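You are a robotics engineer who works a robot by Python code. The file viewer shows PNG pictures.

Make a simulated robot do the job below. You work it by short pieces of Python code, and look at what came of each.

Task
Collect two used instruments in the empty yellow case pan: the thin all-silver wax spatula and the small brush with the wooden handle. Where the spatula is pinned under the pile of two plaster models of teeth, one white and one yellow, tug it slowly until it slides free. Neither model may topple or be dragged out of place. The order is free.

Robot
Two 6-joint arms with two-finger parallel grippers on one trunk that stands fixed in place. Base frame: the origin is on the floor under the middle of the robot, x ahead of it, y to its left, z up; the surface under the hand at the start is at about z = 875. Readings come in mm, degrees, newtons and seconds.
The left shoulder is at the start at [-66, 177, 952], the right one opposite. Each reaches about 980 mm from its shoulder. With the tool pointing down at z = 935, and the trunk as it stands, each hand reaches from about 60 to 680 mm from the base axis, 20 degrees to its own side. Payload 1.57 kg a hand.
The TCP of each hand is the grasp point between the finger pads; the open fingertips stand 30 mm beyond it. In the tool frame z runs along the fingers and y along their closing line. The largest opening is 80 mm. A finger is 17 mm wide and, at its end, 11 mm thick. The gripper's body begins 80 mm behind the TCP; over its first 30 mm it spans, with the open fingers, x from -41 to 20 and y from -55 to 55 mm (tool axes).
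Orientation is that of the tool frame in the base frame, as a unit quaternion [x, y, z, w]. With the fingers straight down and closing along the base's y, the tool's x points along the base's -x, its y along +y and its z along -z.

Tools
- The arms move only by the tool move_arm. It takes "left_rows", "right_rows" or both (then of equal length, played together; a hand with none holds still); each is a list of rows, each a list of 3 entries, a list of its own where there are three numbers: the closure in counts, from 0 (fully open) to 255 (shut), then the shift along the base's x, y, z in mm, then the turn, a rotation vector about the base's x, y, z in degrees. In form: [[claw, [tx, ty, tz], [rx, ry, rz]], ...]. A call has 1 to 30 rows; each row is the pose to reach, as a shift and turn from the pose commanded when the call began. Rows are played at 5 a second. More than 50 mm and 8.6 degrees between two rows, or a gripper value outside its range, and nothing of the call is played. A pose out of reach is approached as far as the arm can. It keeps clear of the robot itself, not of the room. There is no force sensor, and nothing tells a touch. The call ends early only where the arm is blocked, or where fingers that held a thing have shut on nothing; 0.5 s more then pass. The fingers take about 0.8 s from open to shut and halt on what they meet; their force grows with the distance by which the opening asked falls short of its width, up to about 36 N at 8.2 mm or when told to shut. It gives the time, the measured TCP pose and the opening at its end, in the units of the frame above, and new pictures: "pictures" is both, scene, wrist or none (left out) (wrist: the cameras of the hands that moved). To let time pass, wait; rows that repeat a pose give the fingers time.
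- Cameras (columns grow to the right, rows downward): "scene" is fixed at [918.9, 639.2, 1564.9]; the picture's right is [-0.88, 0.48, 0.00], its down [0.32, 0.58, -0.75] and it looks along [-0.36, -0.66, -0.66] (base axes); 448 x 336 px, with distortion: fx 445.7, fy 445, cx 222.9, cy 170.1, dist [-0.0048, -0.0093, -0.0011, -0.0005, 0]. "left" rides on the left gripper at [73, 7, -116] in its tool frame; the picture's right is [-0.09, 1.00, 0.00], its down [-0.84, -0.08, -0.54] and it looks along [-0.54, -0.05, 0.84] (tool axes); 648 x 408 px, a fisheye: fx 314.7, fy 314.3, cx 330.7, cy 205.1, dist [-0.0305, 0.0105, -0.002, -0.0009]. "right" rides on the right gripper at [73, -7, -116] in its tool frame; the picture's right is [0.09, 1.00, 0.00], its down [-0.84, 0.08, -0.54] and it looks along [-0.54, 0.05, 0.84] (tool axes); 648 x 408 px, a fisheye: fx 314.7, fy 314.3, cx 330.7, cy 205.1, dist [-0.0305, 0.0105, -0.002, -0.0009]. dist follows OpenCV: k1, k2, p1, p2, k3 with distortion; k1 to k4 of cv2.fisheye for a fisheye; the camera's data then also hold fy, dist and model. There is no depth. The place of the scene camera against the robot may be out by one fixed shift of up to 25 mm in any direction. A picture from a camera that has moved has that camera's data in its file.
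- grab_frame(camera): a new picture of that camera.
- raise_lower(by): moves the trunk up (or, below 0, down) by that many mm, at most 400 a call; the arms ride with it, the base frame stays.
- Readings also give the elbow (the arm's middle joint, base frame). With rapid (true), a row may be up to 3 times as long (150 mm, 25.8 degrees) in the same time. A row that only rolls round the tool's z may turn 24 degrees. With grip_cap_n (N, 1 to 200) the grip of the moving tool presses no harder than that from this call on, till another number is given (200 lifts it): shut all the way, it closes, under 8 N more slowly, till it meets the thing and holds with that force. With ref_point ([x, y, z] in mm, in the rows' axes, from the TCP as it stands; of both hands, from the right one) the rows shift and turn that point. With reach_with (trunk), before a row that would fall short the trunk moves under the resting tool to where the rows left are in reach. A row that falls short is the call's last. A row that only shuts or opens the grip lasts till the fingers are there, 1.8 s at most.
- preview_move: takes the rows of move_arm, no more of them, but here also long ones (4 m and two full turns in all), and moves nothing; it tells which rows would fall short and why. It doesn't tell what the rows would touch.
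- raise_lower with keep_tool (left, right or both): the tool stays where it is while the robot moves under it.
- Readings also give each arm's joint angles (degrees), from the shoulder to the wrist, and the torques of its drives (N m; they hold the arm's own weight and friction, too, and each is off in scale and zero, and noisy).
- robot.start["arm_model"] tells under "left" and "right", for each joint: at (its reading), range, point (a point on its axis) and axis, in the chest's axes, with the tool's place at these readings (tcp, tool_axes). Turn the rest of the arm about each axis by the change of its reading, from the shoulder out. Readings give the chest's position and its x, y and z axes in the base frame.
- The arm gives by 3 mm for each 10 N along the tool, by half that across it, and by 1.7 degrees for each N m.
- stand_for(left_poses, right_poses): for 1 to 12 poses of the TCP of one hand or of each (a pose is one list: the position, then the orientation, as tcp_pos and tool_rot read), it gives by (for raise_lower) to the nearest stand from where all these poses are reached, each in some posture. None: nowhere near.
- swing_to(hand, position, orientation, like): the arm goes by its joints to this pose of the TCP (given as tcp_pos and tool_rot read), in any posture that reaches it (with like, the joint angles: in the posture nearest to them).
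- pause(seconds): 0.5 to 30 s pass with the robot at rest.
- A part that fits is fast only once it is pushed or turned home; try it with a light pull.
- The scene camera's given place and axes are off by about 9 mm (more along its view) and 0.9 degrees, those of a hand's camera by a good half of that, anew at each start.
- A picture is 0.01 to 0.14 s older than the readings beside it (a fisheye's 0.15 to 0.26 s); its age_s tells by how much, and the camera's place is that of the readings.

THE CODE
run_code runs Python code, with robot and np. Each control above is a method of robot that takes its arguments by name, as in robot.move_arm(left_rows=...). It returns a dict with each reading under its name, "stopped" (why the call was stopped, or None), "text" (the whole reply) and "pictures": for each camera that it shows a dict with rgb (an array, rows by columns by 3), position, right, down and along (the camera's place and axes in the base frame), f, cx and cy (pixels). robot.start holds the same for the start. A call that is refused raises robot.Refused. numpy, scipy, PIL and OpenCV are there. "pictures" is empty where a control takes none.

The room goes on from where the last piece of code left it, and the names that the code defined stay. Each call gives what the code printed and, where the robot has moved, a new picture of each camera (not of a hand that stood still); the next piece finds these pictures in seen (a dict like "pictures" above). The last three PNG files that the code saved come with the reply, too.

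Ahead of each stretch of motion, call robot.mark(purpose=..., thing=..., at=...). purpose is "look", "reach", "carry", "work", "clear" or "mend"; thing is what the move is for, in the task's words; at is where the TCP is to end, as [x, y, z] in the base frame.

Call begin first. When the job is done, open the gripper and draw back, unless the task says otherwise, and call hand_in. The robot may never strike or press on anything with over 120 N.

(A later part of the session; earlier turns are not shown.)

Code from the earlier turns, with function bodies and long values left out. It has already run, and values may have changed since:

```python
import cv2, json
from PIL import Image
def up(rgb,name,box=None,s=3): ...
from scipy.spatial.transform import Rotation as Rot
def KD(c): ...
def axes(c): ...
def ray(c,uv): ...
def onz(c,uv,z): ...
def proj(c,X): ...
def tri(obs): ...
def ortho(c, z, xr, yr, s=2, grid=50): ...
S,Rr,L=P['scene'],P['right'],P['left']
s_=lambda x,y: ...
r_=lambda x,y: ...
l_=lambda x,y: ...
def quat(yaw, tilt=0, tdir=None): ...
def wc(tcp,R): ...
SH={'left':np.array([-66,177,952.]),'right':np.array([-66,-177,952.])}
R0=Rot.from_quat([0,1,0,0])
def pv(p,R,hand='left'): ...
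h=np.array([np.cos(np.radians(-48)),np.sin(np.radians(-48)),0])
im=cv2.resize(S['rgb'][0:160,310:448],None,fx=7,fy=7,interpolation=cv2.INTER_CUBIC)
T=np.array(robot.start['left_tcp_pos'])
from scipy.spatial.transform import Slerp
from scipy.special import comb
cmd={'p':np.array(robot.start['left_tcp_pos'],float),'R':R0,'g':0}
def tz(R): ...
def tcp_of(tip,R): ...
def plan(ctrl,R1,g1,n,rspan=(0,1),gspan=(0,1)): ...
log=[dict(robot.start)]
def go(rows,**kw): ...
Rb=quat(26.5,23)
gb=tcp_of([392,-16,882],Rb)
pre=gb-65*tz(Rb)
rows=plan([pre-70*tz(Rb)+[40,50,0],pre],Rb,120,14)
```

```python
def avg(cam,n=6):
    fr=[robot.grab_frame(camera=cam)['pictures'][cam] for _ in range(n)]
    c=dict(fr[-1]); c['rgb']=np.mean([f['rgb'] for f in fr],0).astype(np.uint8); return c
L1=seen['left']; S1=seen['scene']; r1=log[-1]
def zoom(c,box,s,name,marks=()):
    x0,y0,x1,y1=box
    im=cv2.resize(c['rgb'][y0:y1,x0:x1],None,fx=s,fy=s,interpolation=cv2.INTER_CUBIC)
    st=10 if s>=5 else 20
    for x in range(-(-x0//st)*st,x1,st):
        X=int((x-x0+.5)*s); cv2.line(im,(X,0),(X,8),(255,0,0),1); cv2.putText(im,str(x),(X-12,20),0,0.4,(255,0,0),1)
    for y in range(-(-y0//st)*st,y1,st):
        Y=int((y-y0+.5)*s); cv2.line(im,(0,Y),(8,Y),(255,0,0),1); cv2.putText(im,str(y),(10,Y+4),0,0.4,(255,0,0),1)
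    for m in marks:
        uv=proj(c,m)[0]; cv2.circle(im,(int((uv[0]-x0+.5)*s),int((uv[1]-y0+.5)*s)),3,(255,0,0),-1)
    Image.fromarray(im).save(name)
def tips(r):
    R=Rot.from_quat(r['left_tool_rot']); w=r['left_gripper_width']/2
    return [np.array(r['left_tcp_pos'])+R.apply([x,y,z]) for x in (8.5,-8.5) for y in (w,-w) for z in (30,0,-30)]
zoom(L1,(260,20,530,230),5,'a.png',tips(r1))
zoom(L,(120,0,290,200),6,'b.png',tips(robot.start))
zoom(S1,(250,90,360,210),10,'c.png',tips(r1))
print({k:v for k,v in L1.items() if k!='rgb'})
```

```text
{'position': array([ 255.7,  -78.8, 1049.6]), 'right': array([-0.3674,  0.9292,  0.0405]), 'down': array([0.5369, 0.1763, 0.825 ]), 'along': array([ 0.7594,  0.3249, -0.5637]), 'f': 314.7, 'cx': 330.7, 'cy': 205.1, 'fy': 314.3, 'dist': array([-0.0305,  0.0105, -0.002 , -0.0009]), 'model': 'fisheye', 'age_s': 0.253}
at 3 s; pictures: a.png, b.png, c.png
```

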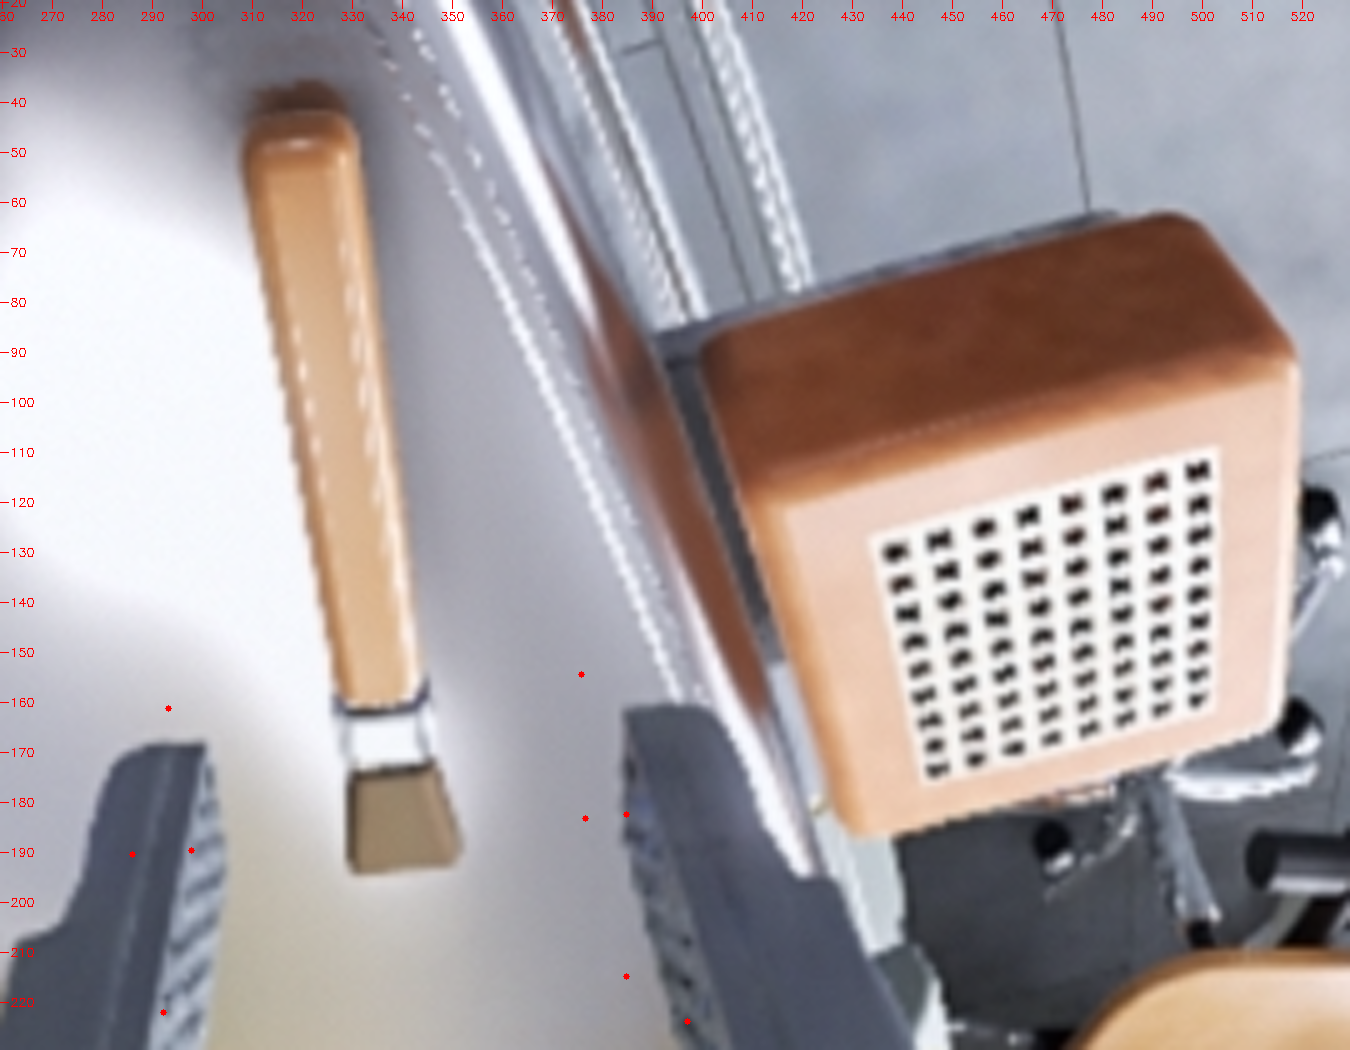

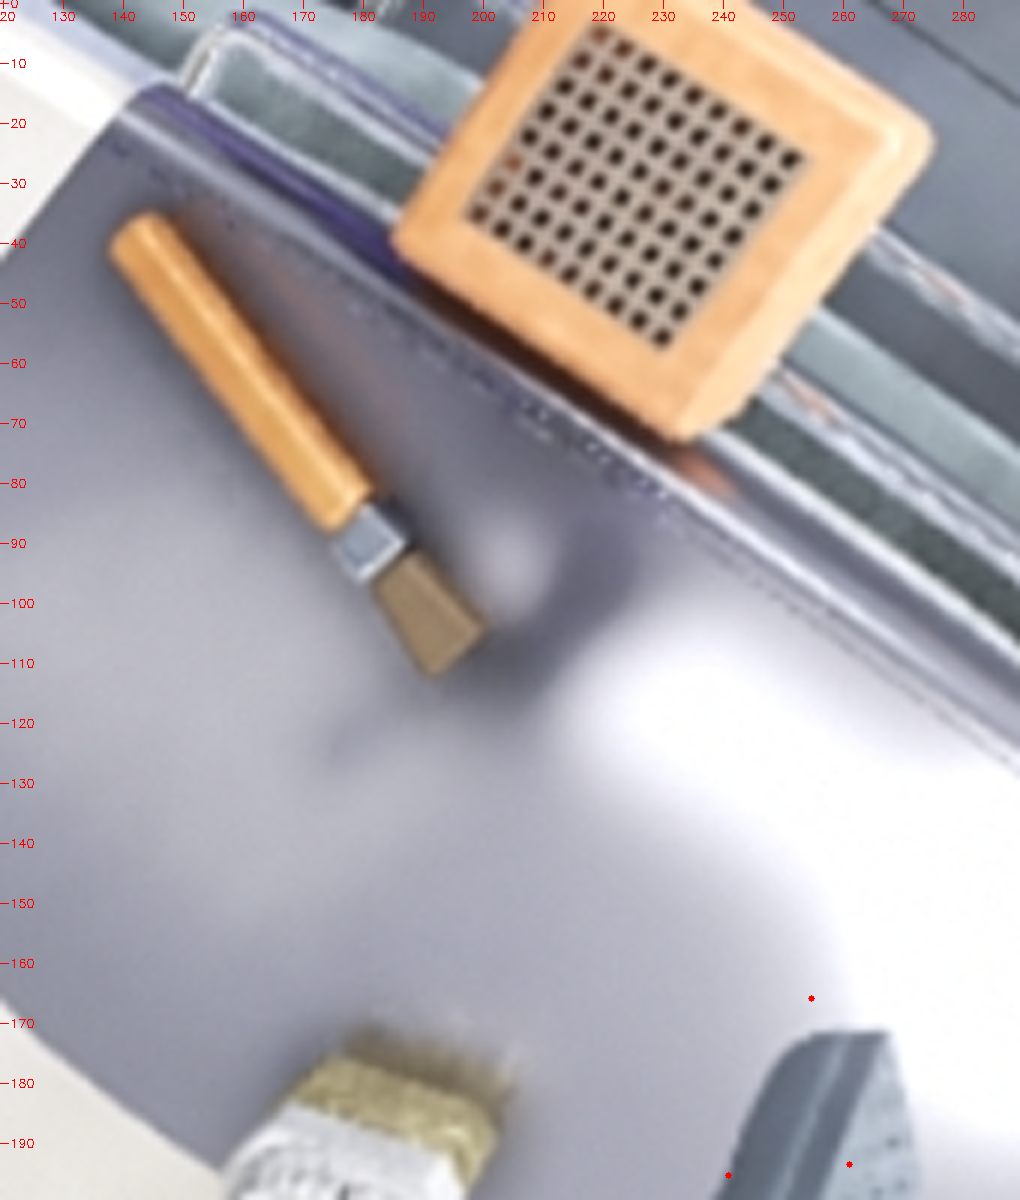

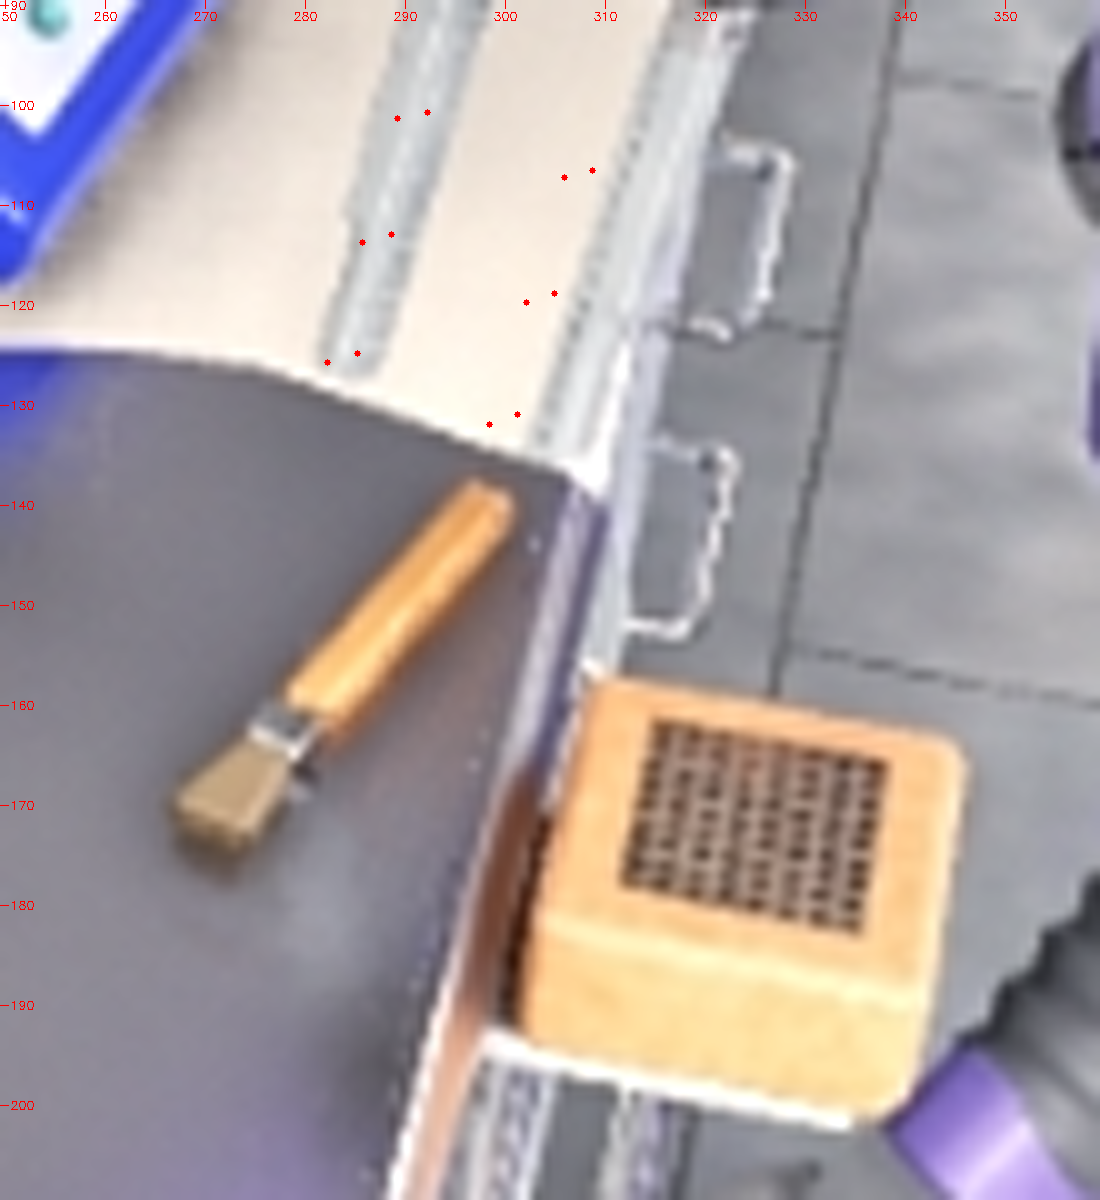

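```python
def sheet(items,name,half=14,s=10,cols=4):
    tiles=[]
    for lab,c,(u,v) in items:
        u=int(round(u));v=int(round(v))
        pad=cv2.copyMakeBorder(c['rgb'],half,half,half,half,cv2.BORDER_CONSTANT)
        t=cv2.resize(pad[v:v+2*half+1,u:u+2*half+1],None,fx=s,fy=s,interpolation=cv2.INTER_CUBIC)
        m=int((half+.5)*s); cv2.drawMarker(t,(m,m),(0,255,0),cv2.MARKER_CROSS,12,1)
        cv2.putText(t,f'{lab} {u},{v}',(4,14),0,0.5,(255,0,0),1)
        tiles.append(cv2.copyMakeBorder(t,5,5,5,5,cv2.BORDER_CONSTANT))
    while len(tiles)%cols: tiles.append(np.zeros_like(tiles[0]))
    Image.fromarray(np.vstack([np.hstack(tiles[i:i+cols]) for i in range(0,len(tiles),cols)])).save(name)
sheet([('L0red',L,(143,327)),('L1red',L1,(110,307)),('Sred',S,(18,140)),('Rred',Rr,(211,314)),
('L0grn',L,(19,73)),('L1grn',L1,(20,85)),('Sgrn',S,(254,91)),('Rfer',Rr,(453,11)),
('L0pl',L,(106,61)),('L1pl',L1,(187,32)),('Spl',S,(276,126)),('Rbr',Rr,(462,39)),
('L0f',L,(267,171)),('L0f',L,(418,159)),('L1f',L1,(300,168)),('L1f',L1,(384,161))],'a.png')
zoom(L1,(170,190,290,310),9,'b.png')
```

```text
at 3 s; pictures: a.png, b.png
```

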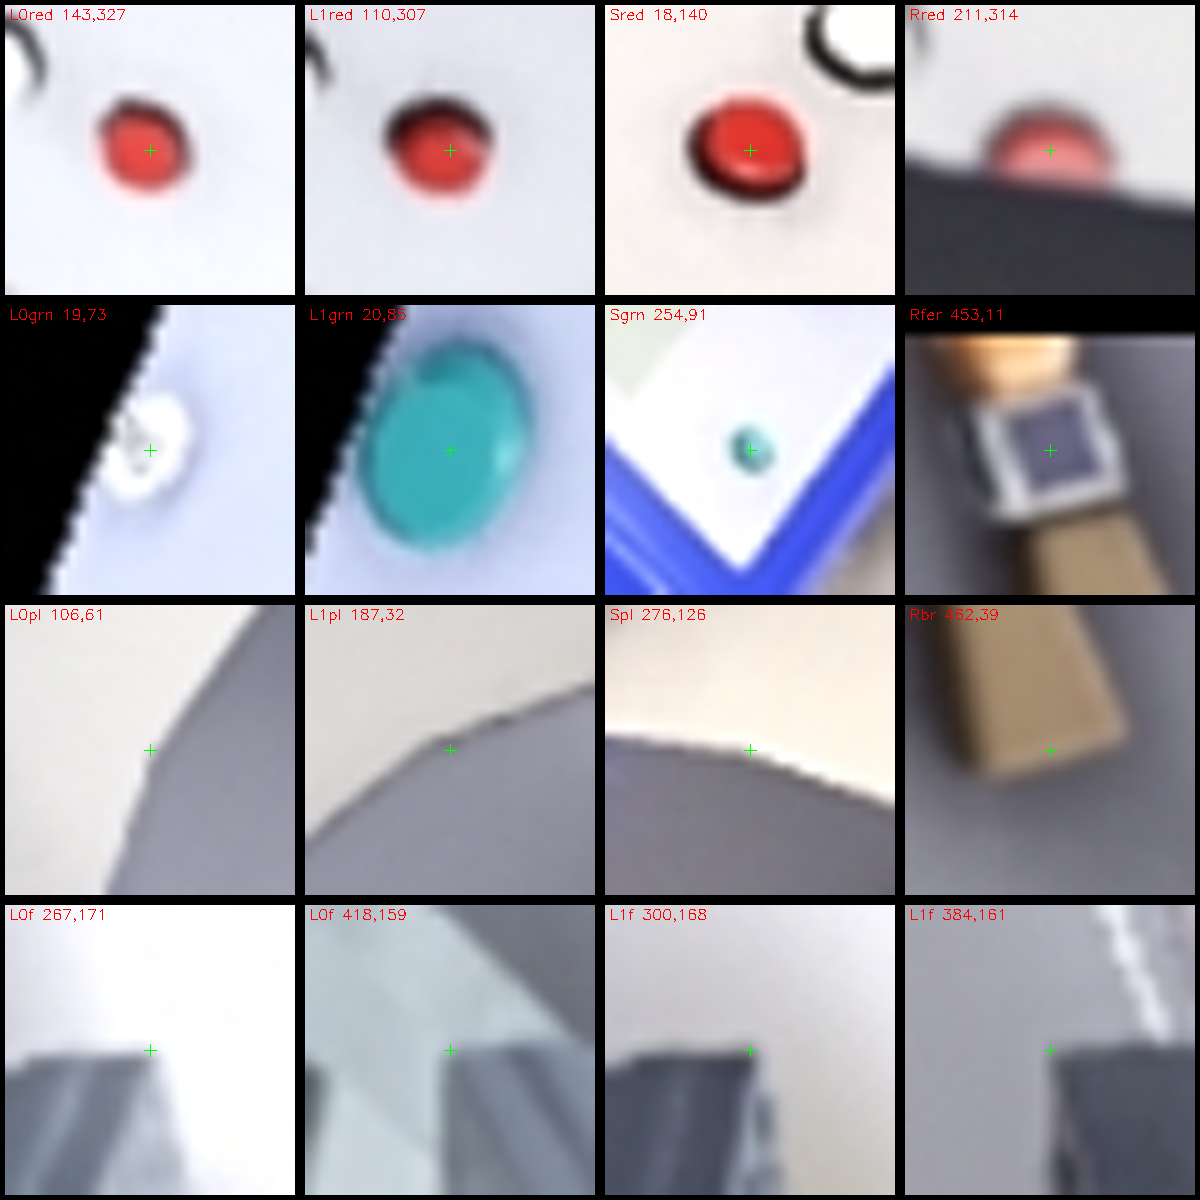

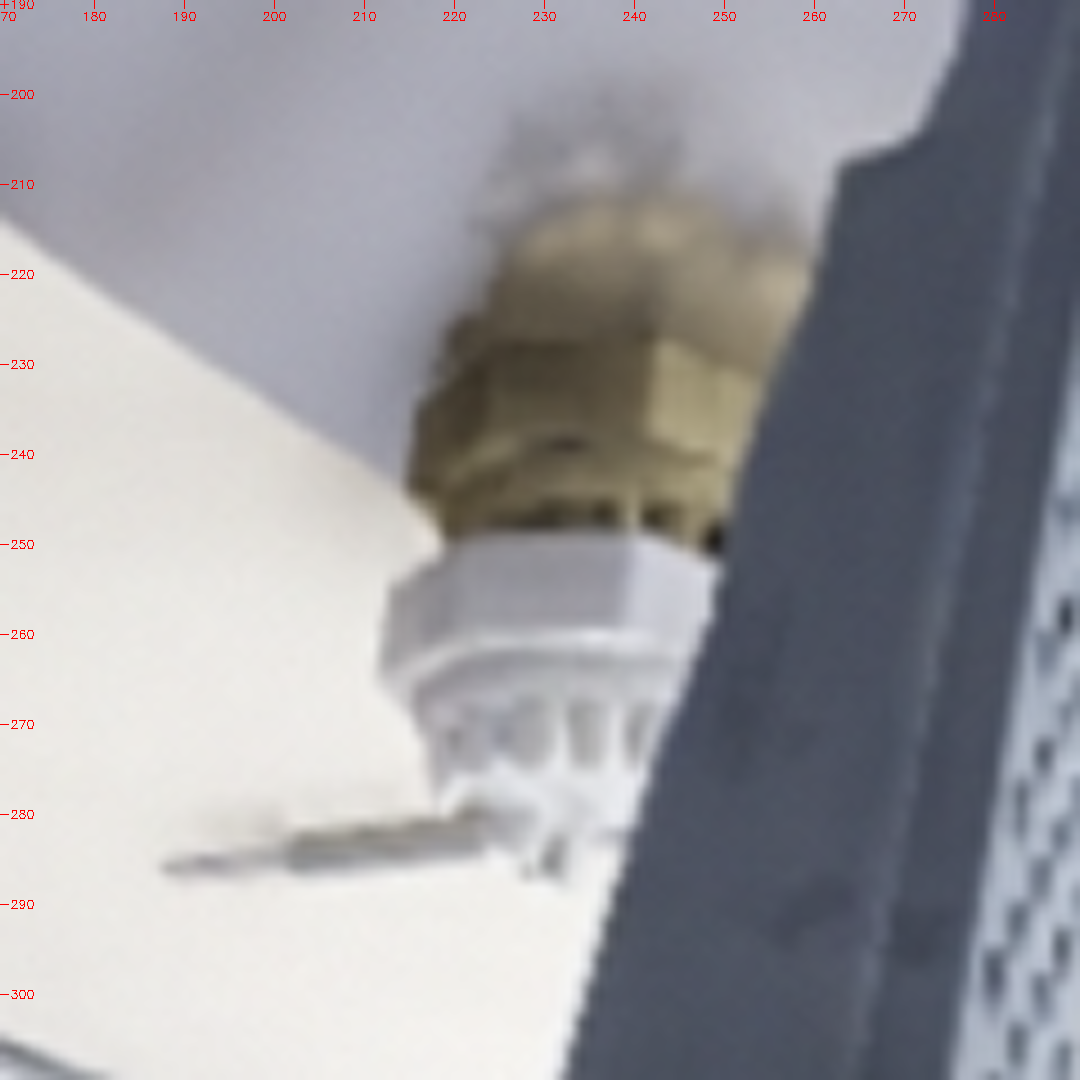

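```python
from scipy.optimize import least_squares
a_=lambda x,y:(260+x/5-.5,20+y/5-.5)
b_=lambda x,y:(120+x/6-.5,y/6-.5)
c_=lambda x,y:(250+x/10-.5,90+y/10-.5)
V={'L0':(L,'l'),'L1':(L1,'l'),'S':(S,'s'),'R':(Rr,'r')}
obs={
'A':{'L1':a_(895,551),'L0':b_(478,214),'S':c_(663,730)},
'B':{'L1':a_(1198,470),'L0':b_(600,32),'S':c_(878,767)},
'C':{'L1':a_(1197,700),'L0':b_(793,158),'S':c_(850,925)},
'D':{'L1':a_(937,768),'L0':b_(662,338),'S':c_(632,880)},
'br1':{'L1':a_(351,874),'L0':b_(432,679),'S':c_(175,803),'R':(456.2,42)},
'br2':{'L1':a_(459,865),'L0':b_(484,630),'S':c_(245,828),'R':(469.7,37.6)},
'fer':{'L1':a_(386,738),'L0':b_(368,540),'S':c_(283,722),'R':(453.3,10.4)},
'red':{'L0':(142.2,327.2),'L1':(109.1,308.2),'S':(18.4,138.7),'R':(211,315.8)},
'grn':{'L1':(19.0,85.4),'S':(254.3,91)},
'pl':{'L0':(106.2,62),'L1':(185.3,31.6),'S':(276,126.2)},
'spfar':{'L1':(187.5,286),'S':s_(141,382),'R':r_(108,1032),'L0':l_(342,987)},
'spc2':{'L1':(201.5,284.5),'S':s_(210,399)},
'spc1':{'S':s_(387,445),'R':r_(402,872)},
}
fobs=[('L0',robot.start,-1,(267.5,171.4)),('L0',robot.start,1,(417.3,158.7)),('L1',r1,-1,(300.6,168.2)),('L1',r1,1,(384.1,161.0))]
def corr(c,d):
    A=axes(c); U,_,Vt=np.linalg.svd(A); A=U@Vt; A2=Rot.from_rotvec(d[3:],degrees=True).as_matrix()@A
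    o=dict(c); o['position']=c['position']+A.T@d[:3]; o['right'],o['down'],o['along']=A2; return o
def bundle():
    names=list(obs); X0=np.array([tri([(V[v][0],uv) for v,uv in obs[n].items()])[0] for n in names])
    def un(x): return {'l':x[:6],'s':x[6:12],'r':x[12:18]},x[18:21],x[21:].reshape(-1,3)
    def res(x):
        D,f,X=un(x); C={v:corr(c,D[k]) for v,(c,k) in V.items()}; out=[]
        for n,p in zip(names,X):
            for v,uv in obs[n].items(): out+=list((proj(C[v],p)[0]-uv)/0.6)
        for v,r,sg,uv in fobs:
            p=np.array(r['left_tcp_pos'])+Rot.from_quat(r['left_tool_rot']).apply([f[0],sg*(r['left_gripper_width']/2+f[1]),f[2]])
            out+=list((proj(C[v],p)[0]-uv)/0.6)
        out+=list(D['l']/([3]*3+[.35]*3))+list(D['r']/([3]*3+[.35]*3))+list(D['s']/([14]*3+[.6]*3))+list((f-[7,0,30])/[2,.5,1])
        return np.array(out)
    s=least_squares(res,np.r_[np.zeros(18),7,0,30,X0.ravel()],loss='soft_l1')
    D,f,X=un(s.x); sd=np.sqrt(np.diag(np.linalg.inv(s.jac.T@s.jac)))[21:].reshape(-1,3)
    print('rms',np.sqrt(np.mean(s.fun**2)).round(2),'max',np.abs(s.fun).max().round(1),{k:v.round(2) for k,v in D.items()},f.round(1))
    for n,p,e in zip(names,X,sd): print(n,p.round(1),e.round(1))
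    return D,dict(zip(names,X))
D,X=bundle()
C={v:corr(c,D[k]) for v,(c,k) in V.items()}
ims=[ortho(C[v],882,(300,490),(-90,60),3,25) for v in ('L1','L0','S')]
Image.fromarray(np.hstack(ims)).save('a.png')
```

```text
rms 0.76 max 3.8 {'l': array([-3.81, -1.26, -4.07,  0.18,  0.33,  0.17]), 's': array([-6.28, -8.71, 12.49,  0.26,  0.02,  0.32]), 'r': array([ 1.31,  3.62,  2.94,  0.31,  0.09, -0.15])} [ 6.4  0.3 29.9]
A [356.3  44.4 892. ] [2.1 1.3 2. ]
B [322.2  78.4 892. ] [2.3 1.3 2. ]
C [360.4 116.6 891.7] [2.2 1.3 2. ]
D [394.1  82.  891.6] [2.1 1.3 1.9]
br1 [464.6   4.7 883.5] [1.8 1.4 1.9]
br2 [455.   21.3 884.2] [1.8 1.3 1.9]
fer [426.7  -4.6 884.6] [1.9 1.3 2. ]
red [ 941.7 -320.3  924.9] [2.8 3.1 2.4]
grn [ 357.3 -229.4  932.5] [2.4 2.6 2.5]
pl [ 346.3 -135.4  874.9] [2.2 1.8 2.6]
spfar [ 812.1 -134.4  877.2] [2.  2.2 2.2]
spc2 [ 785.7 -107.5  877.6] [2.4 2.2 2.2]
spc1 [722.3 -33.  880.4] [1.9 1.9 2.4]
at 3 s; pictures: a.png
```

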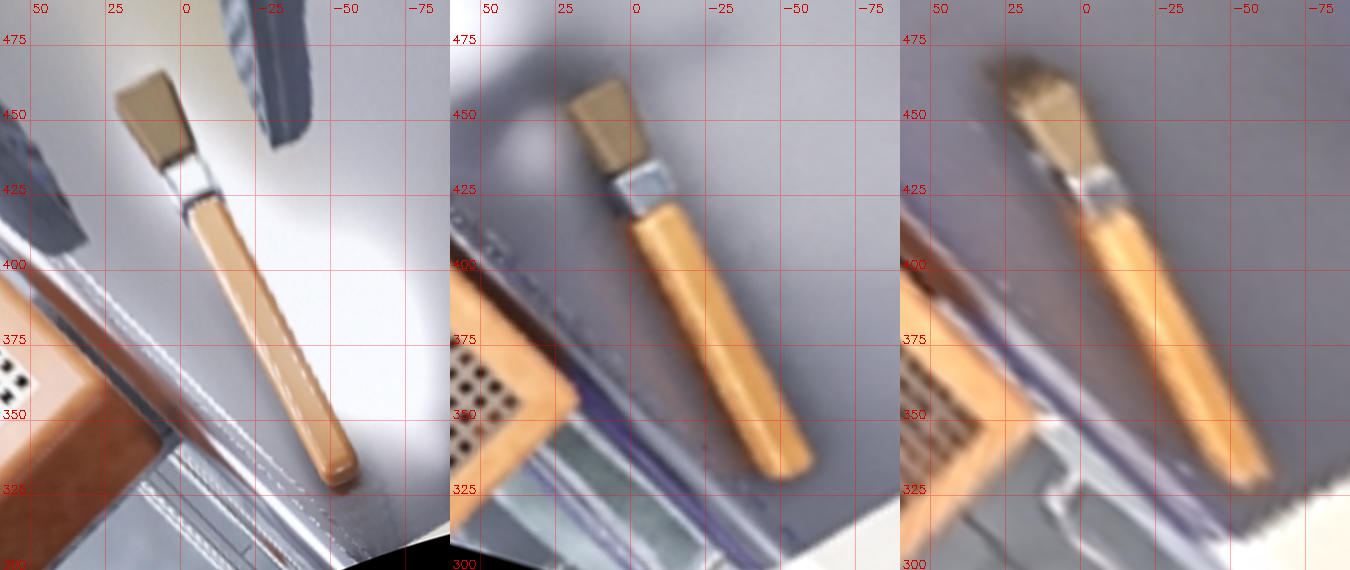

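```python
Rb=quat(26.9,23); gb=tcp_of([396.5,-20.3,879.3],Rb)
robot.mark(purpose='reach',thing='small brush with the wooden handle',at=gb.round(1).tolist())
rows=plan([gb-25*tz(Rb),gb],Rb,135,7)
r=go(rows,pictures='wrist'); r2=r; L2=r['pictures']['left']
if r['stopped'] is None and np.linalg.norm(np.array(r['left_tcp_pos'])-gb)<3.5:
    r=go([[255,[0,0,0],[0,0,0]]],grip_cap_n=25)
zoom(L2,(250,60,450,260),5,'a.png')
```

```text
clock: 5.2
left_tcp_pos: [385.9, -24.1, 906.0]
left_tool_rot: [-0.227, 0.954, 0.048, 0.192]
left_gripper_width: 36.9
left_joint angles: [-34.9, 4.8, 0.0, 113.0, -26.8, 72.3, 67.0]
left_joint torques: [-1.8, -14.38, 0.5, -9.94, -0.1, -0.36, -0.04]
left_elbow: [13.5, 159.6, 1286.0]
right_tcp_pos: [536.1, -139.9, 1134.4]
right_tool_rot: [0.0, 1.0, 0.0, 0.0]
right_gripper_width: 80.1
right_joint angles: [-4.0, 35.1, 0.0, 46.8, -0.7, 80.4, 4.0]
right_joint torques: [0.2, -21.34, 0.22, -8.79, 0.09, 0.2, 0.01]
right_elbow: [175.2, -162.5, 1193.9]
left joints allow a turn about the tool's z of: [240.0, -100.0]
trunk travel left (down, up): [-237.0, 91.0]
chest position: [-96.7, -0.4, 957.9]
chest axes: [[0.9859, 0.0, -0.1672], [0.0, 1.0, 0.0], [0.1672, 0.0, 0.9859]]
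cmd [386.  -25.6 906.9] err [-0.1  1.5 -0.9] [ 0.14  0.28 -0.08] stopped None
clock: 6.8
left_tcp_pos: [385.1, -25.1, 907.6]
left_tool_rot: [-0.228, 0.953, 0.048, 0.194]
left_gripper_width: 13.0
left_joint angles: [-35.0, 4.8, 0.0, 113.0, -26.9, 72.4, 67.1]
left_joint torques: [-1.96, -13.89, 0.71, -9.59, -0.17, -0.2, -0.06]
left_elbow: [13.5, 159.6, 1286.0]
right_tcp_pos: [536.1, -139.8, 1134.4]
right_tool_rot: [0.0, 1.0, 0.0, 0.0]
right_gripper_width: 80.1
right_joint angles: [-4.0, 35.1, 0.0, 46.8, -0.7, 80.4, 4.0]
right_joint torques: [-0.13, -21.92, 0.25, -9.4, -0.01, 0.23, 0.04]
right_elbow: [175.2, -162.5, 1193.9]
left joints allow a turn about the tool's z of: [240.0, -100.0]
trunk travel left (down, up): [-237.0, 91.0]
chest position: [-96.7, -0.4, 957.9]
chest axes: [[0.9859, 0.0, -0.1672], [0.0, 1.0, 0.0], [0.1672, 0.0, 0.9859]]
cmd [386.  -25.6 906.9] err [-0.9  0.5  0.7] [0.18 0.03 0.04] stopped None
at 7 s; pictures: scene, left, a.png
```

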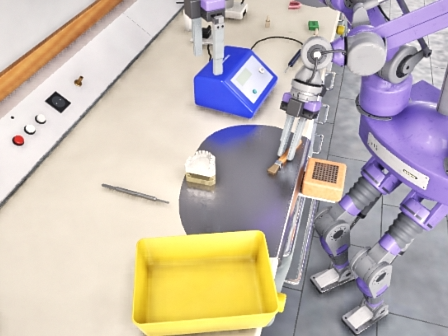

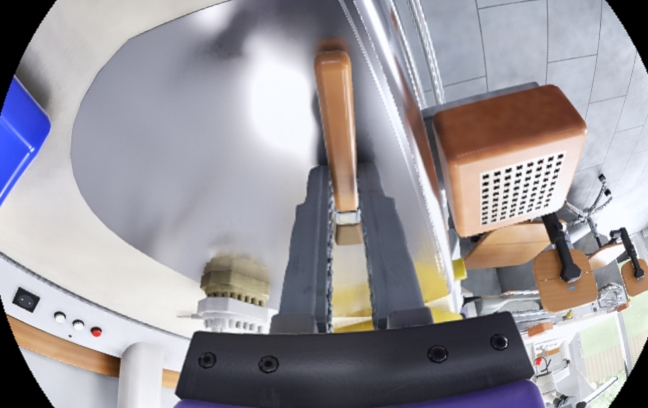

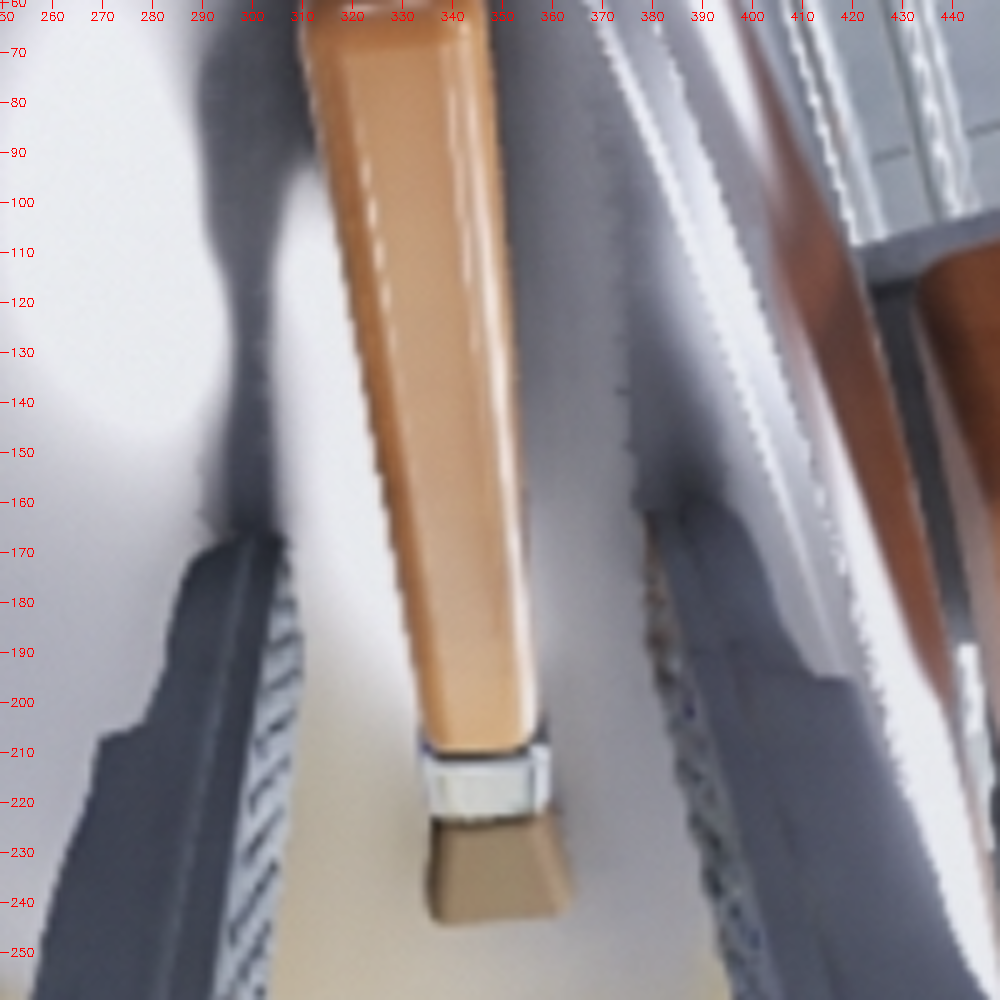

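```python
L3=seen['left']; r3=log[-1]
rim=[tri([(C['S'],s_(866,592)),(C['R'],r_(1092,727)),(C['L0'],l_(835,713))]),
tri([(C['S'],s_(930,950)),(C['R'],r_(1240,885)),(C['L0'],l_(1192,810))]),
tri([(C['S'],s_(308,630)),(C['L0'],l_(708,1057))]),
tri([(C['S'],s_(287,1000)),(C['L0'],l_(1000,1110))])]
for x in rim: print(x)
print(np.mean([x[0] for x in rim],0))
zr=np.mean([x[0][2] for x in rim])
Image.fromarray(np.hstack([ortho(C[v],zr,(570,900),(80,380),2,25) for v in ('L0','S')])).save('a.png')
Image.fromarray(np.hstack([ortho(C[v],878,(570,900),(80,380),2,25) for v in ('L0','S')])).save('b.png')
Image.fromarray(np.hstack([ortho(C[v],879,(680,830),(-150,10),4,25) for v in ('R','S')])).save('c.png')
```

```text
(array([600.4, 191.9, 940.2]), [1.2, 0.9, 1.5])
(array([663.9, 338.3, 936.9]), [1.6, 2.4, 1.4])
(array([804.9, 104.4, 937.3]), [1.2, 1.2])
(array([867.1, 252.8, 936.2]), [2.1, 2.1])
[734.075 221.85  937.65 ]
at 7 s; pictures: a.png, b.png, c.png
```

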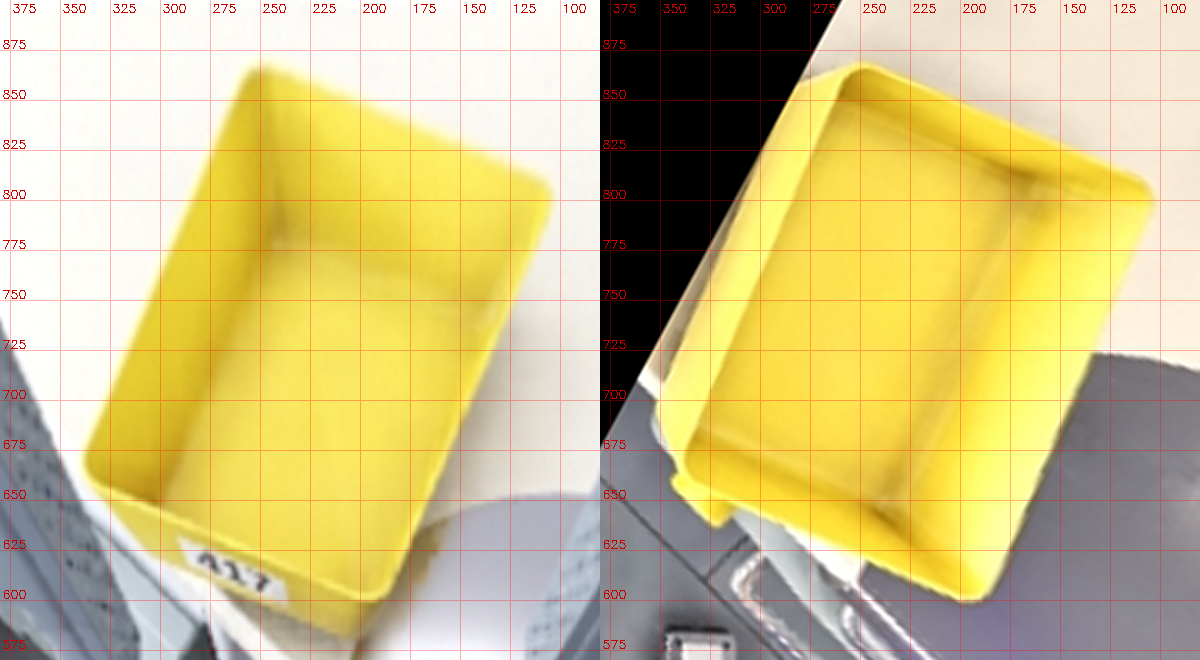

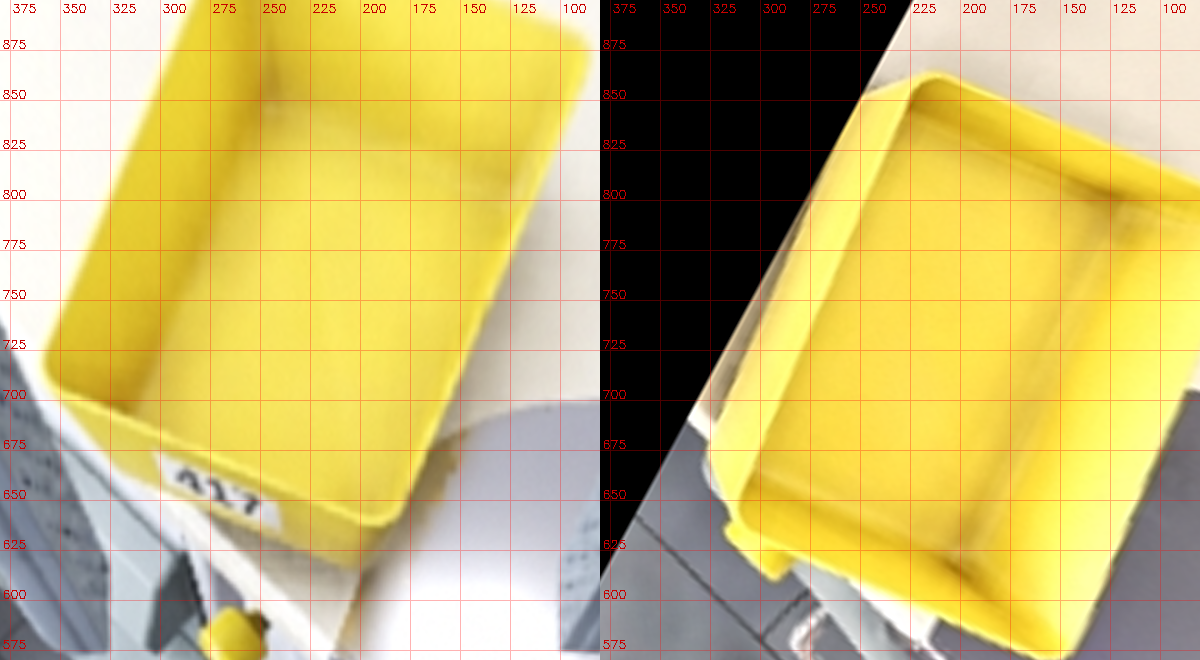

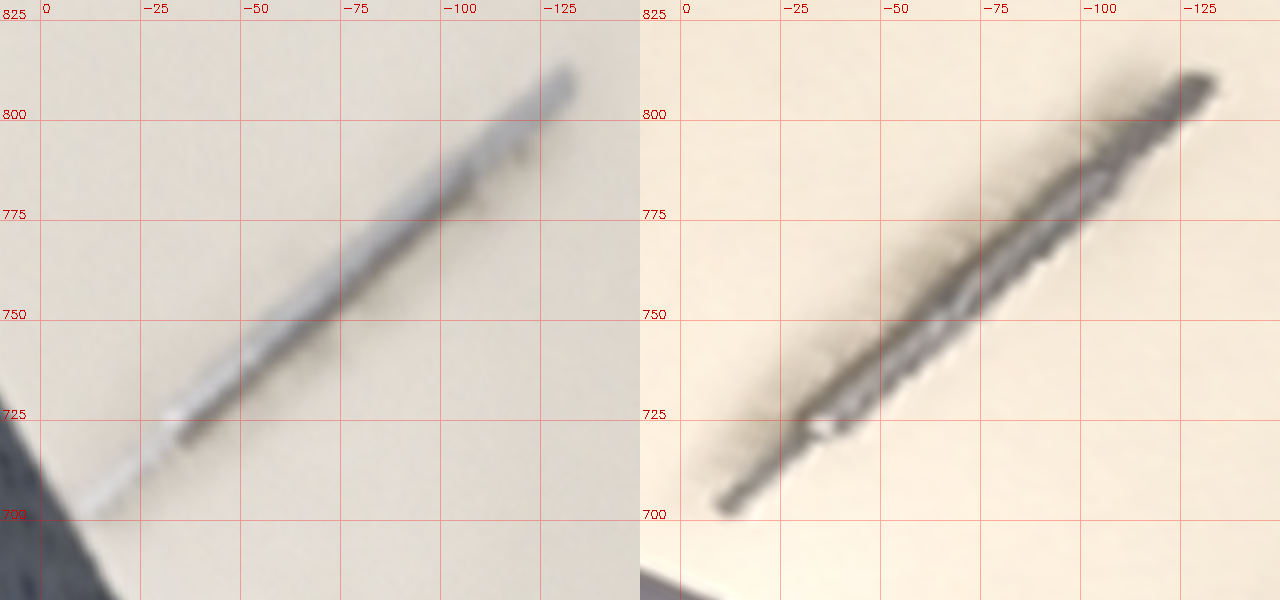

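```python
PC=np.array([734,222,0.]); pa=np.array([np.cos(np.radians(-23)),np.sin(np.radians(-23)),0]); pl=np.array([-pa[1],pa[0],0]); Z=np.array([0,0,1.])
wall=[]
for z in np.linspace(885,938,12):
    k=(938-z)/60*12; a,b=115-k,84-k
    for t in np.linspace(-1,1,50):
        for sg in (1,-1): wall+= [PC+pa*a*t+pl*b*sg+Z*z, PC+pa*a*sg+pl*b*t+Z*z]
mod=[[600+45*np.cos(t)*q,-48+45*np.sin(t)*q,z] for t in np.linspace(0,6.28,30) for z in np.linspace(875,932,8) for q in (0.5,1)]
blk=[[358+(a+b)*.707,80+(a-b)*.707,893] for a in np.linspace(-45,45,12) for b in np.linspace(-43,43,12)]
from scipy.spatial import cKDTree
OB={'pan':cKDTree(wall),'models':cKDTree(mod),'block':cKDTree(blk)}
hand=np.array([[x,y,z] for x in (-9,9) for y in (-32,32) for z in np.linspace(-80,30,8)]+[[x,y,z] for x in (-41,20) for y in np.linspace(-55,55,5) for z in (-80,-110)]+[[60,y,-108] for y in np.linspace(-65,65,7)]+[[x,y,z] for x,z in ((85,-104),(102,-125),(95,-145)) for y in np.linspace(-20,35,5)])
def poses(rows,sub=4):
    ps=[cmd['p']]+[cmd['p']+r[1] for r in rows]; Rs=Rot.concatenate([cmd['R']]+[Rot.from_rotvec(r[2],degrees=True)*cmd['R'] for r in rows])
    t=np.arange(len(ps)); tt=np.linspace(0,t[-1],sub*t[-1]+1); ps=np.array(ps)
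    return np.stack([np.interp(tt,t,ps[:,j]) for j in range(3)],1),Slerp(t,Rs)(tt)
def check(rows,held=None):
    ps,Rs=poses(rows)
    for nm,pts in (('hand',hand),('held',held)):
        if pts is None: continue
        W=np.concatenate([p+R.apply(pts) for p,R in zip(ps,Rs)])
        print(nm,{k:round(float(t.query(W)[0].min()),1) for k,t in OB.items()},'minz',W[:,2].min().round(1))
    ps,Rs=poses(rows,1)
    print('step',np.linalg.norm(np.diff(ps,axis=0),axis=1).max().round(1),np.degrees((Rs[1:]*Rs[:-1].inv()).magnitude()).max().round(1),'reach',max(np.linalg.norm(wc(p,R)-SH['left']) for p,R in zip(ps,Rs)).round(),'topz',ps[:,2].max().round())
    print(robot.preview_move(left_rows=rows)['text'])
heldb=cmd['R'].inv().apply(np.linspace([329,-53.5,876],[460,13,876],12)-cmd['p'])
Rp=quat(-23,23); pb=tcp_of(PC-28*pl-4*pa+Z*882.5,Rp)
rows=plan([cmd['p']+[0,0,130],cmd['p']+[100,80,125],pb+[-50,0,135],pb+[0,0,120],pb],Rp,255,22,rspan=(0.1,0.8))
check(rows,heldb)
```

```text
hand {'pan': 13.5, 'models': 95.7, 'block': 20.4} minz 875.8
held {'pan': 25.2, 'models': 86.9, 'block': 50.9} minz 876.0
step 36.1 4.8 reach 724.0 topz 1029.0
every row is in reach
at 7 s; pictures: scene
```

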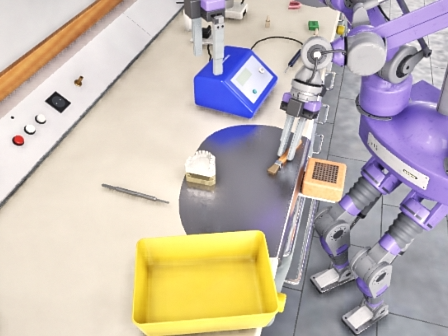

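```python
robot.mark(purpose='carry',thing='small brush with the wooden handle',at=pb.round(1).tolist())
r=go(rows)
```

```text
clock: 11.6
left_tcp_pos: [708.8, 202.2, 910.6]
left_tool_rot: [0.194, 0.96, -0.041, 0.198]
left_gripper_width: 13.0
left_joint angles: [5.2, 45.9, 0.0, 83.5, 13.2, 60.3, -32.1]
left_joint torques: [-0.92, -25.96, 0.78, -10.62, 0.17, -0.3, 0.03]
left_elbow: [216.8, 200.0, 1145.9]
right_tcp_pos: [535.8, -140.0, 1134.5]
right_tool_rot: [0.0, 1.0, 0.0, 0.0]
right_gripper_width: 80.1
right_joint angles: [-4.0, 35.1, 0.0, 46.8, -0.7, 80.4, 4.0]
right_joint torques: [0.07, -21.79, 0.59, -8.85, 0.13, 0.18, 0.04]
right_elbow: [175.2, -162.5, 1193.9]
left joints allow a turn about the tool's z of: [140.0, -200.0]
trunk travel left (down, up): [-237.0, 91.0]
chest position: [-97.0, -0.5, 957.9]
chest axes: [[0.986, 0.0, -0.1669], [0.0, 1.0, 0.0001], [0.1669, -0.0001, 0.986]]
cmd [708.6 202.4 910.1] err [ 0.2 -0.2  0.5] [-0.23 -0.26  0.13] stopped None
at 12 s; pictures: scene, left
```

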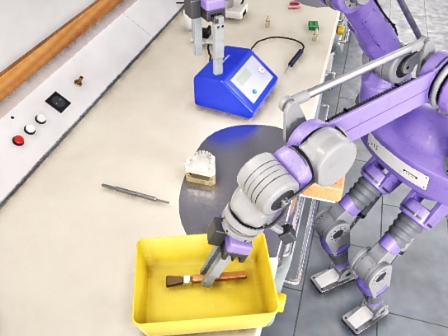

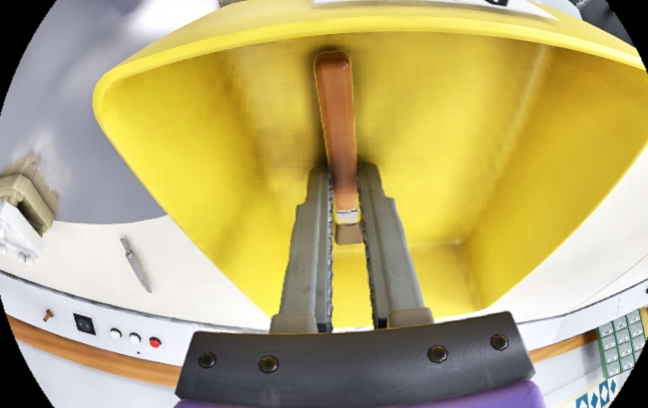

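```python
L4=seen['left']; r4=log[-1]; S4=seen['scene']
zoom(L4,(100,220,180,360),8,'a.png')
zoom(L3,(460,130,590,250),8,'b.png')
sheet([('L4red',L4,(155,342)),('L3red',L3,(96,332)),('L3pl',L3,(129,39)),('L3fer',L3,(348,217)),
('L4f',L4,(329,166)),('L4f',L4,(358,163)),('L4w',L4,(116,333)),('L3w',L3,(59,317)),
('L0w',L,(113,310)),('L1w',L1,(75,292)),('Sw',S,(41,118)),('Ssp',S,(169,202))],'c.png')
```

```text
at 12 s; pictures: a.png, b.png, c.png
```

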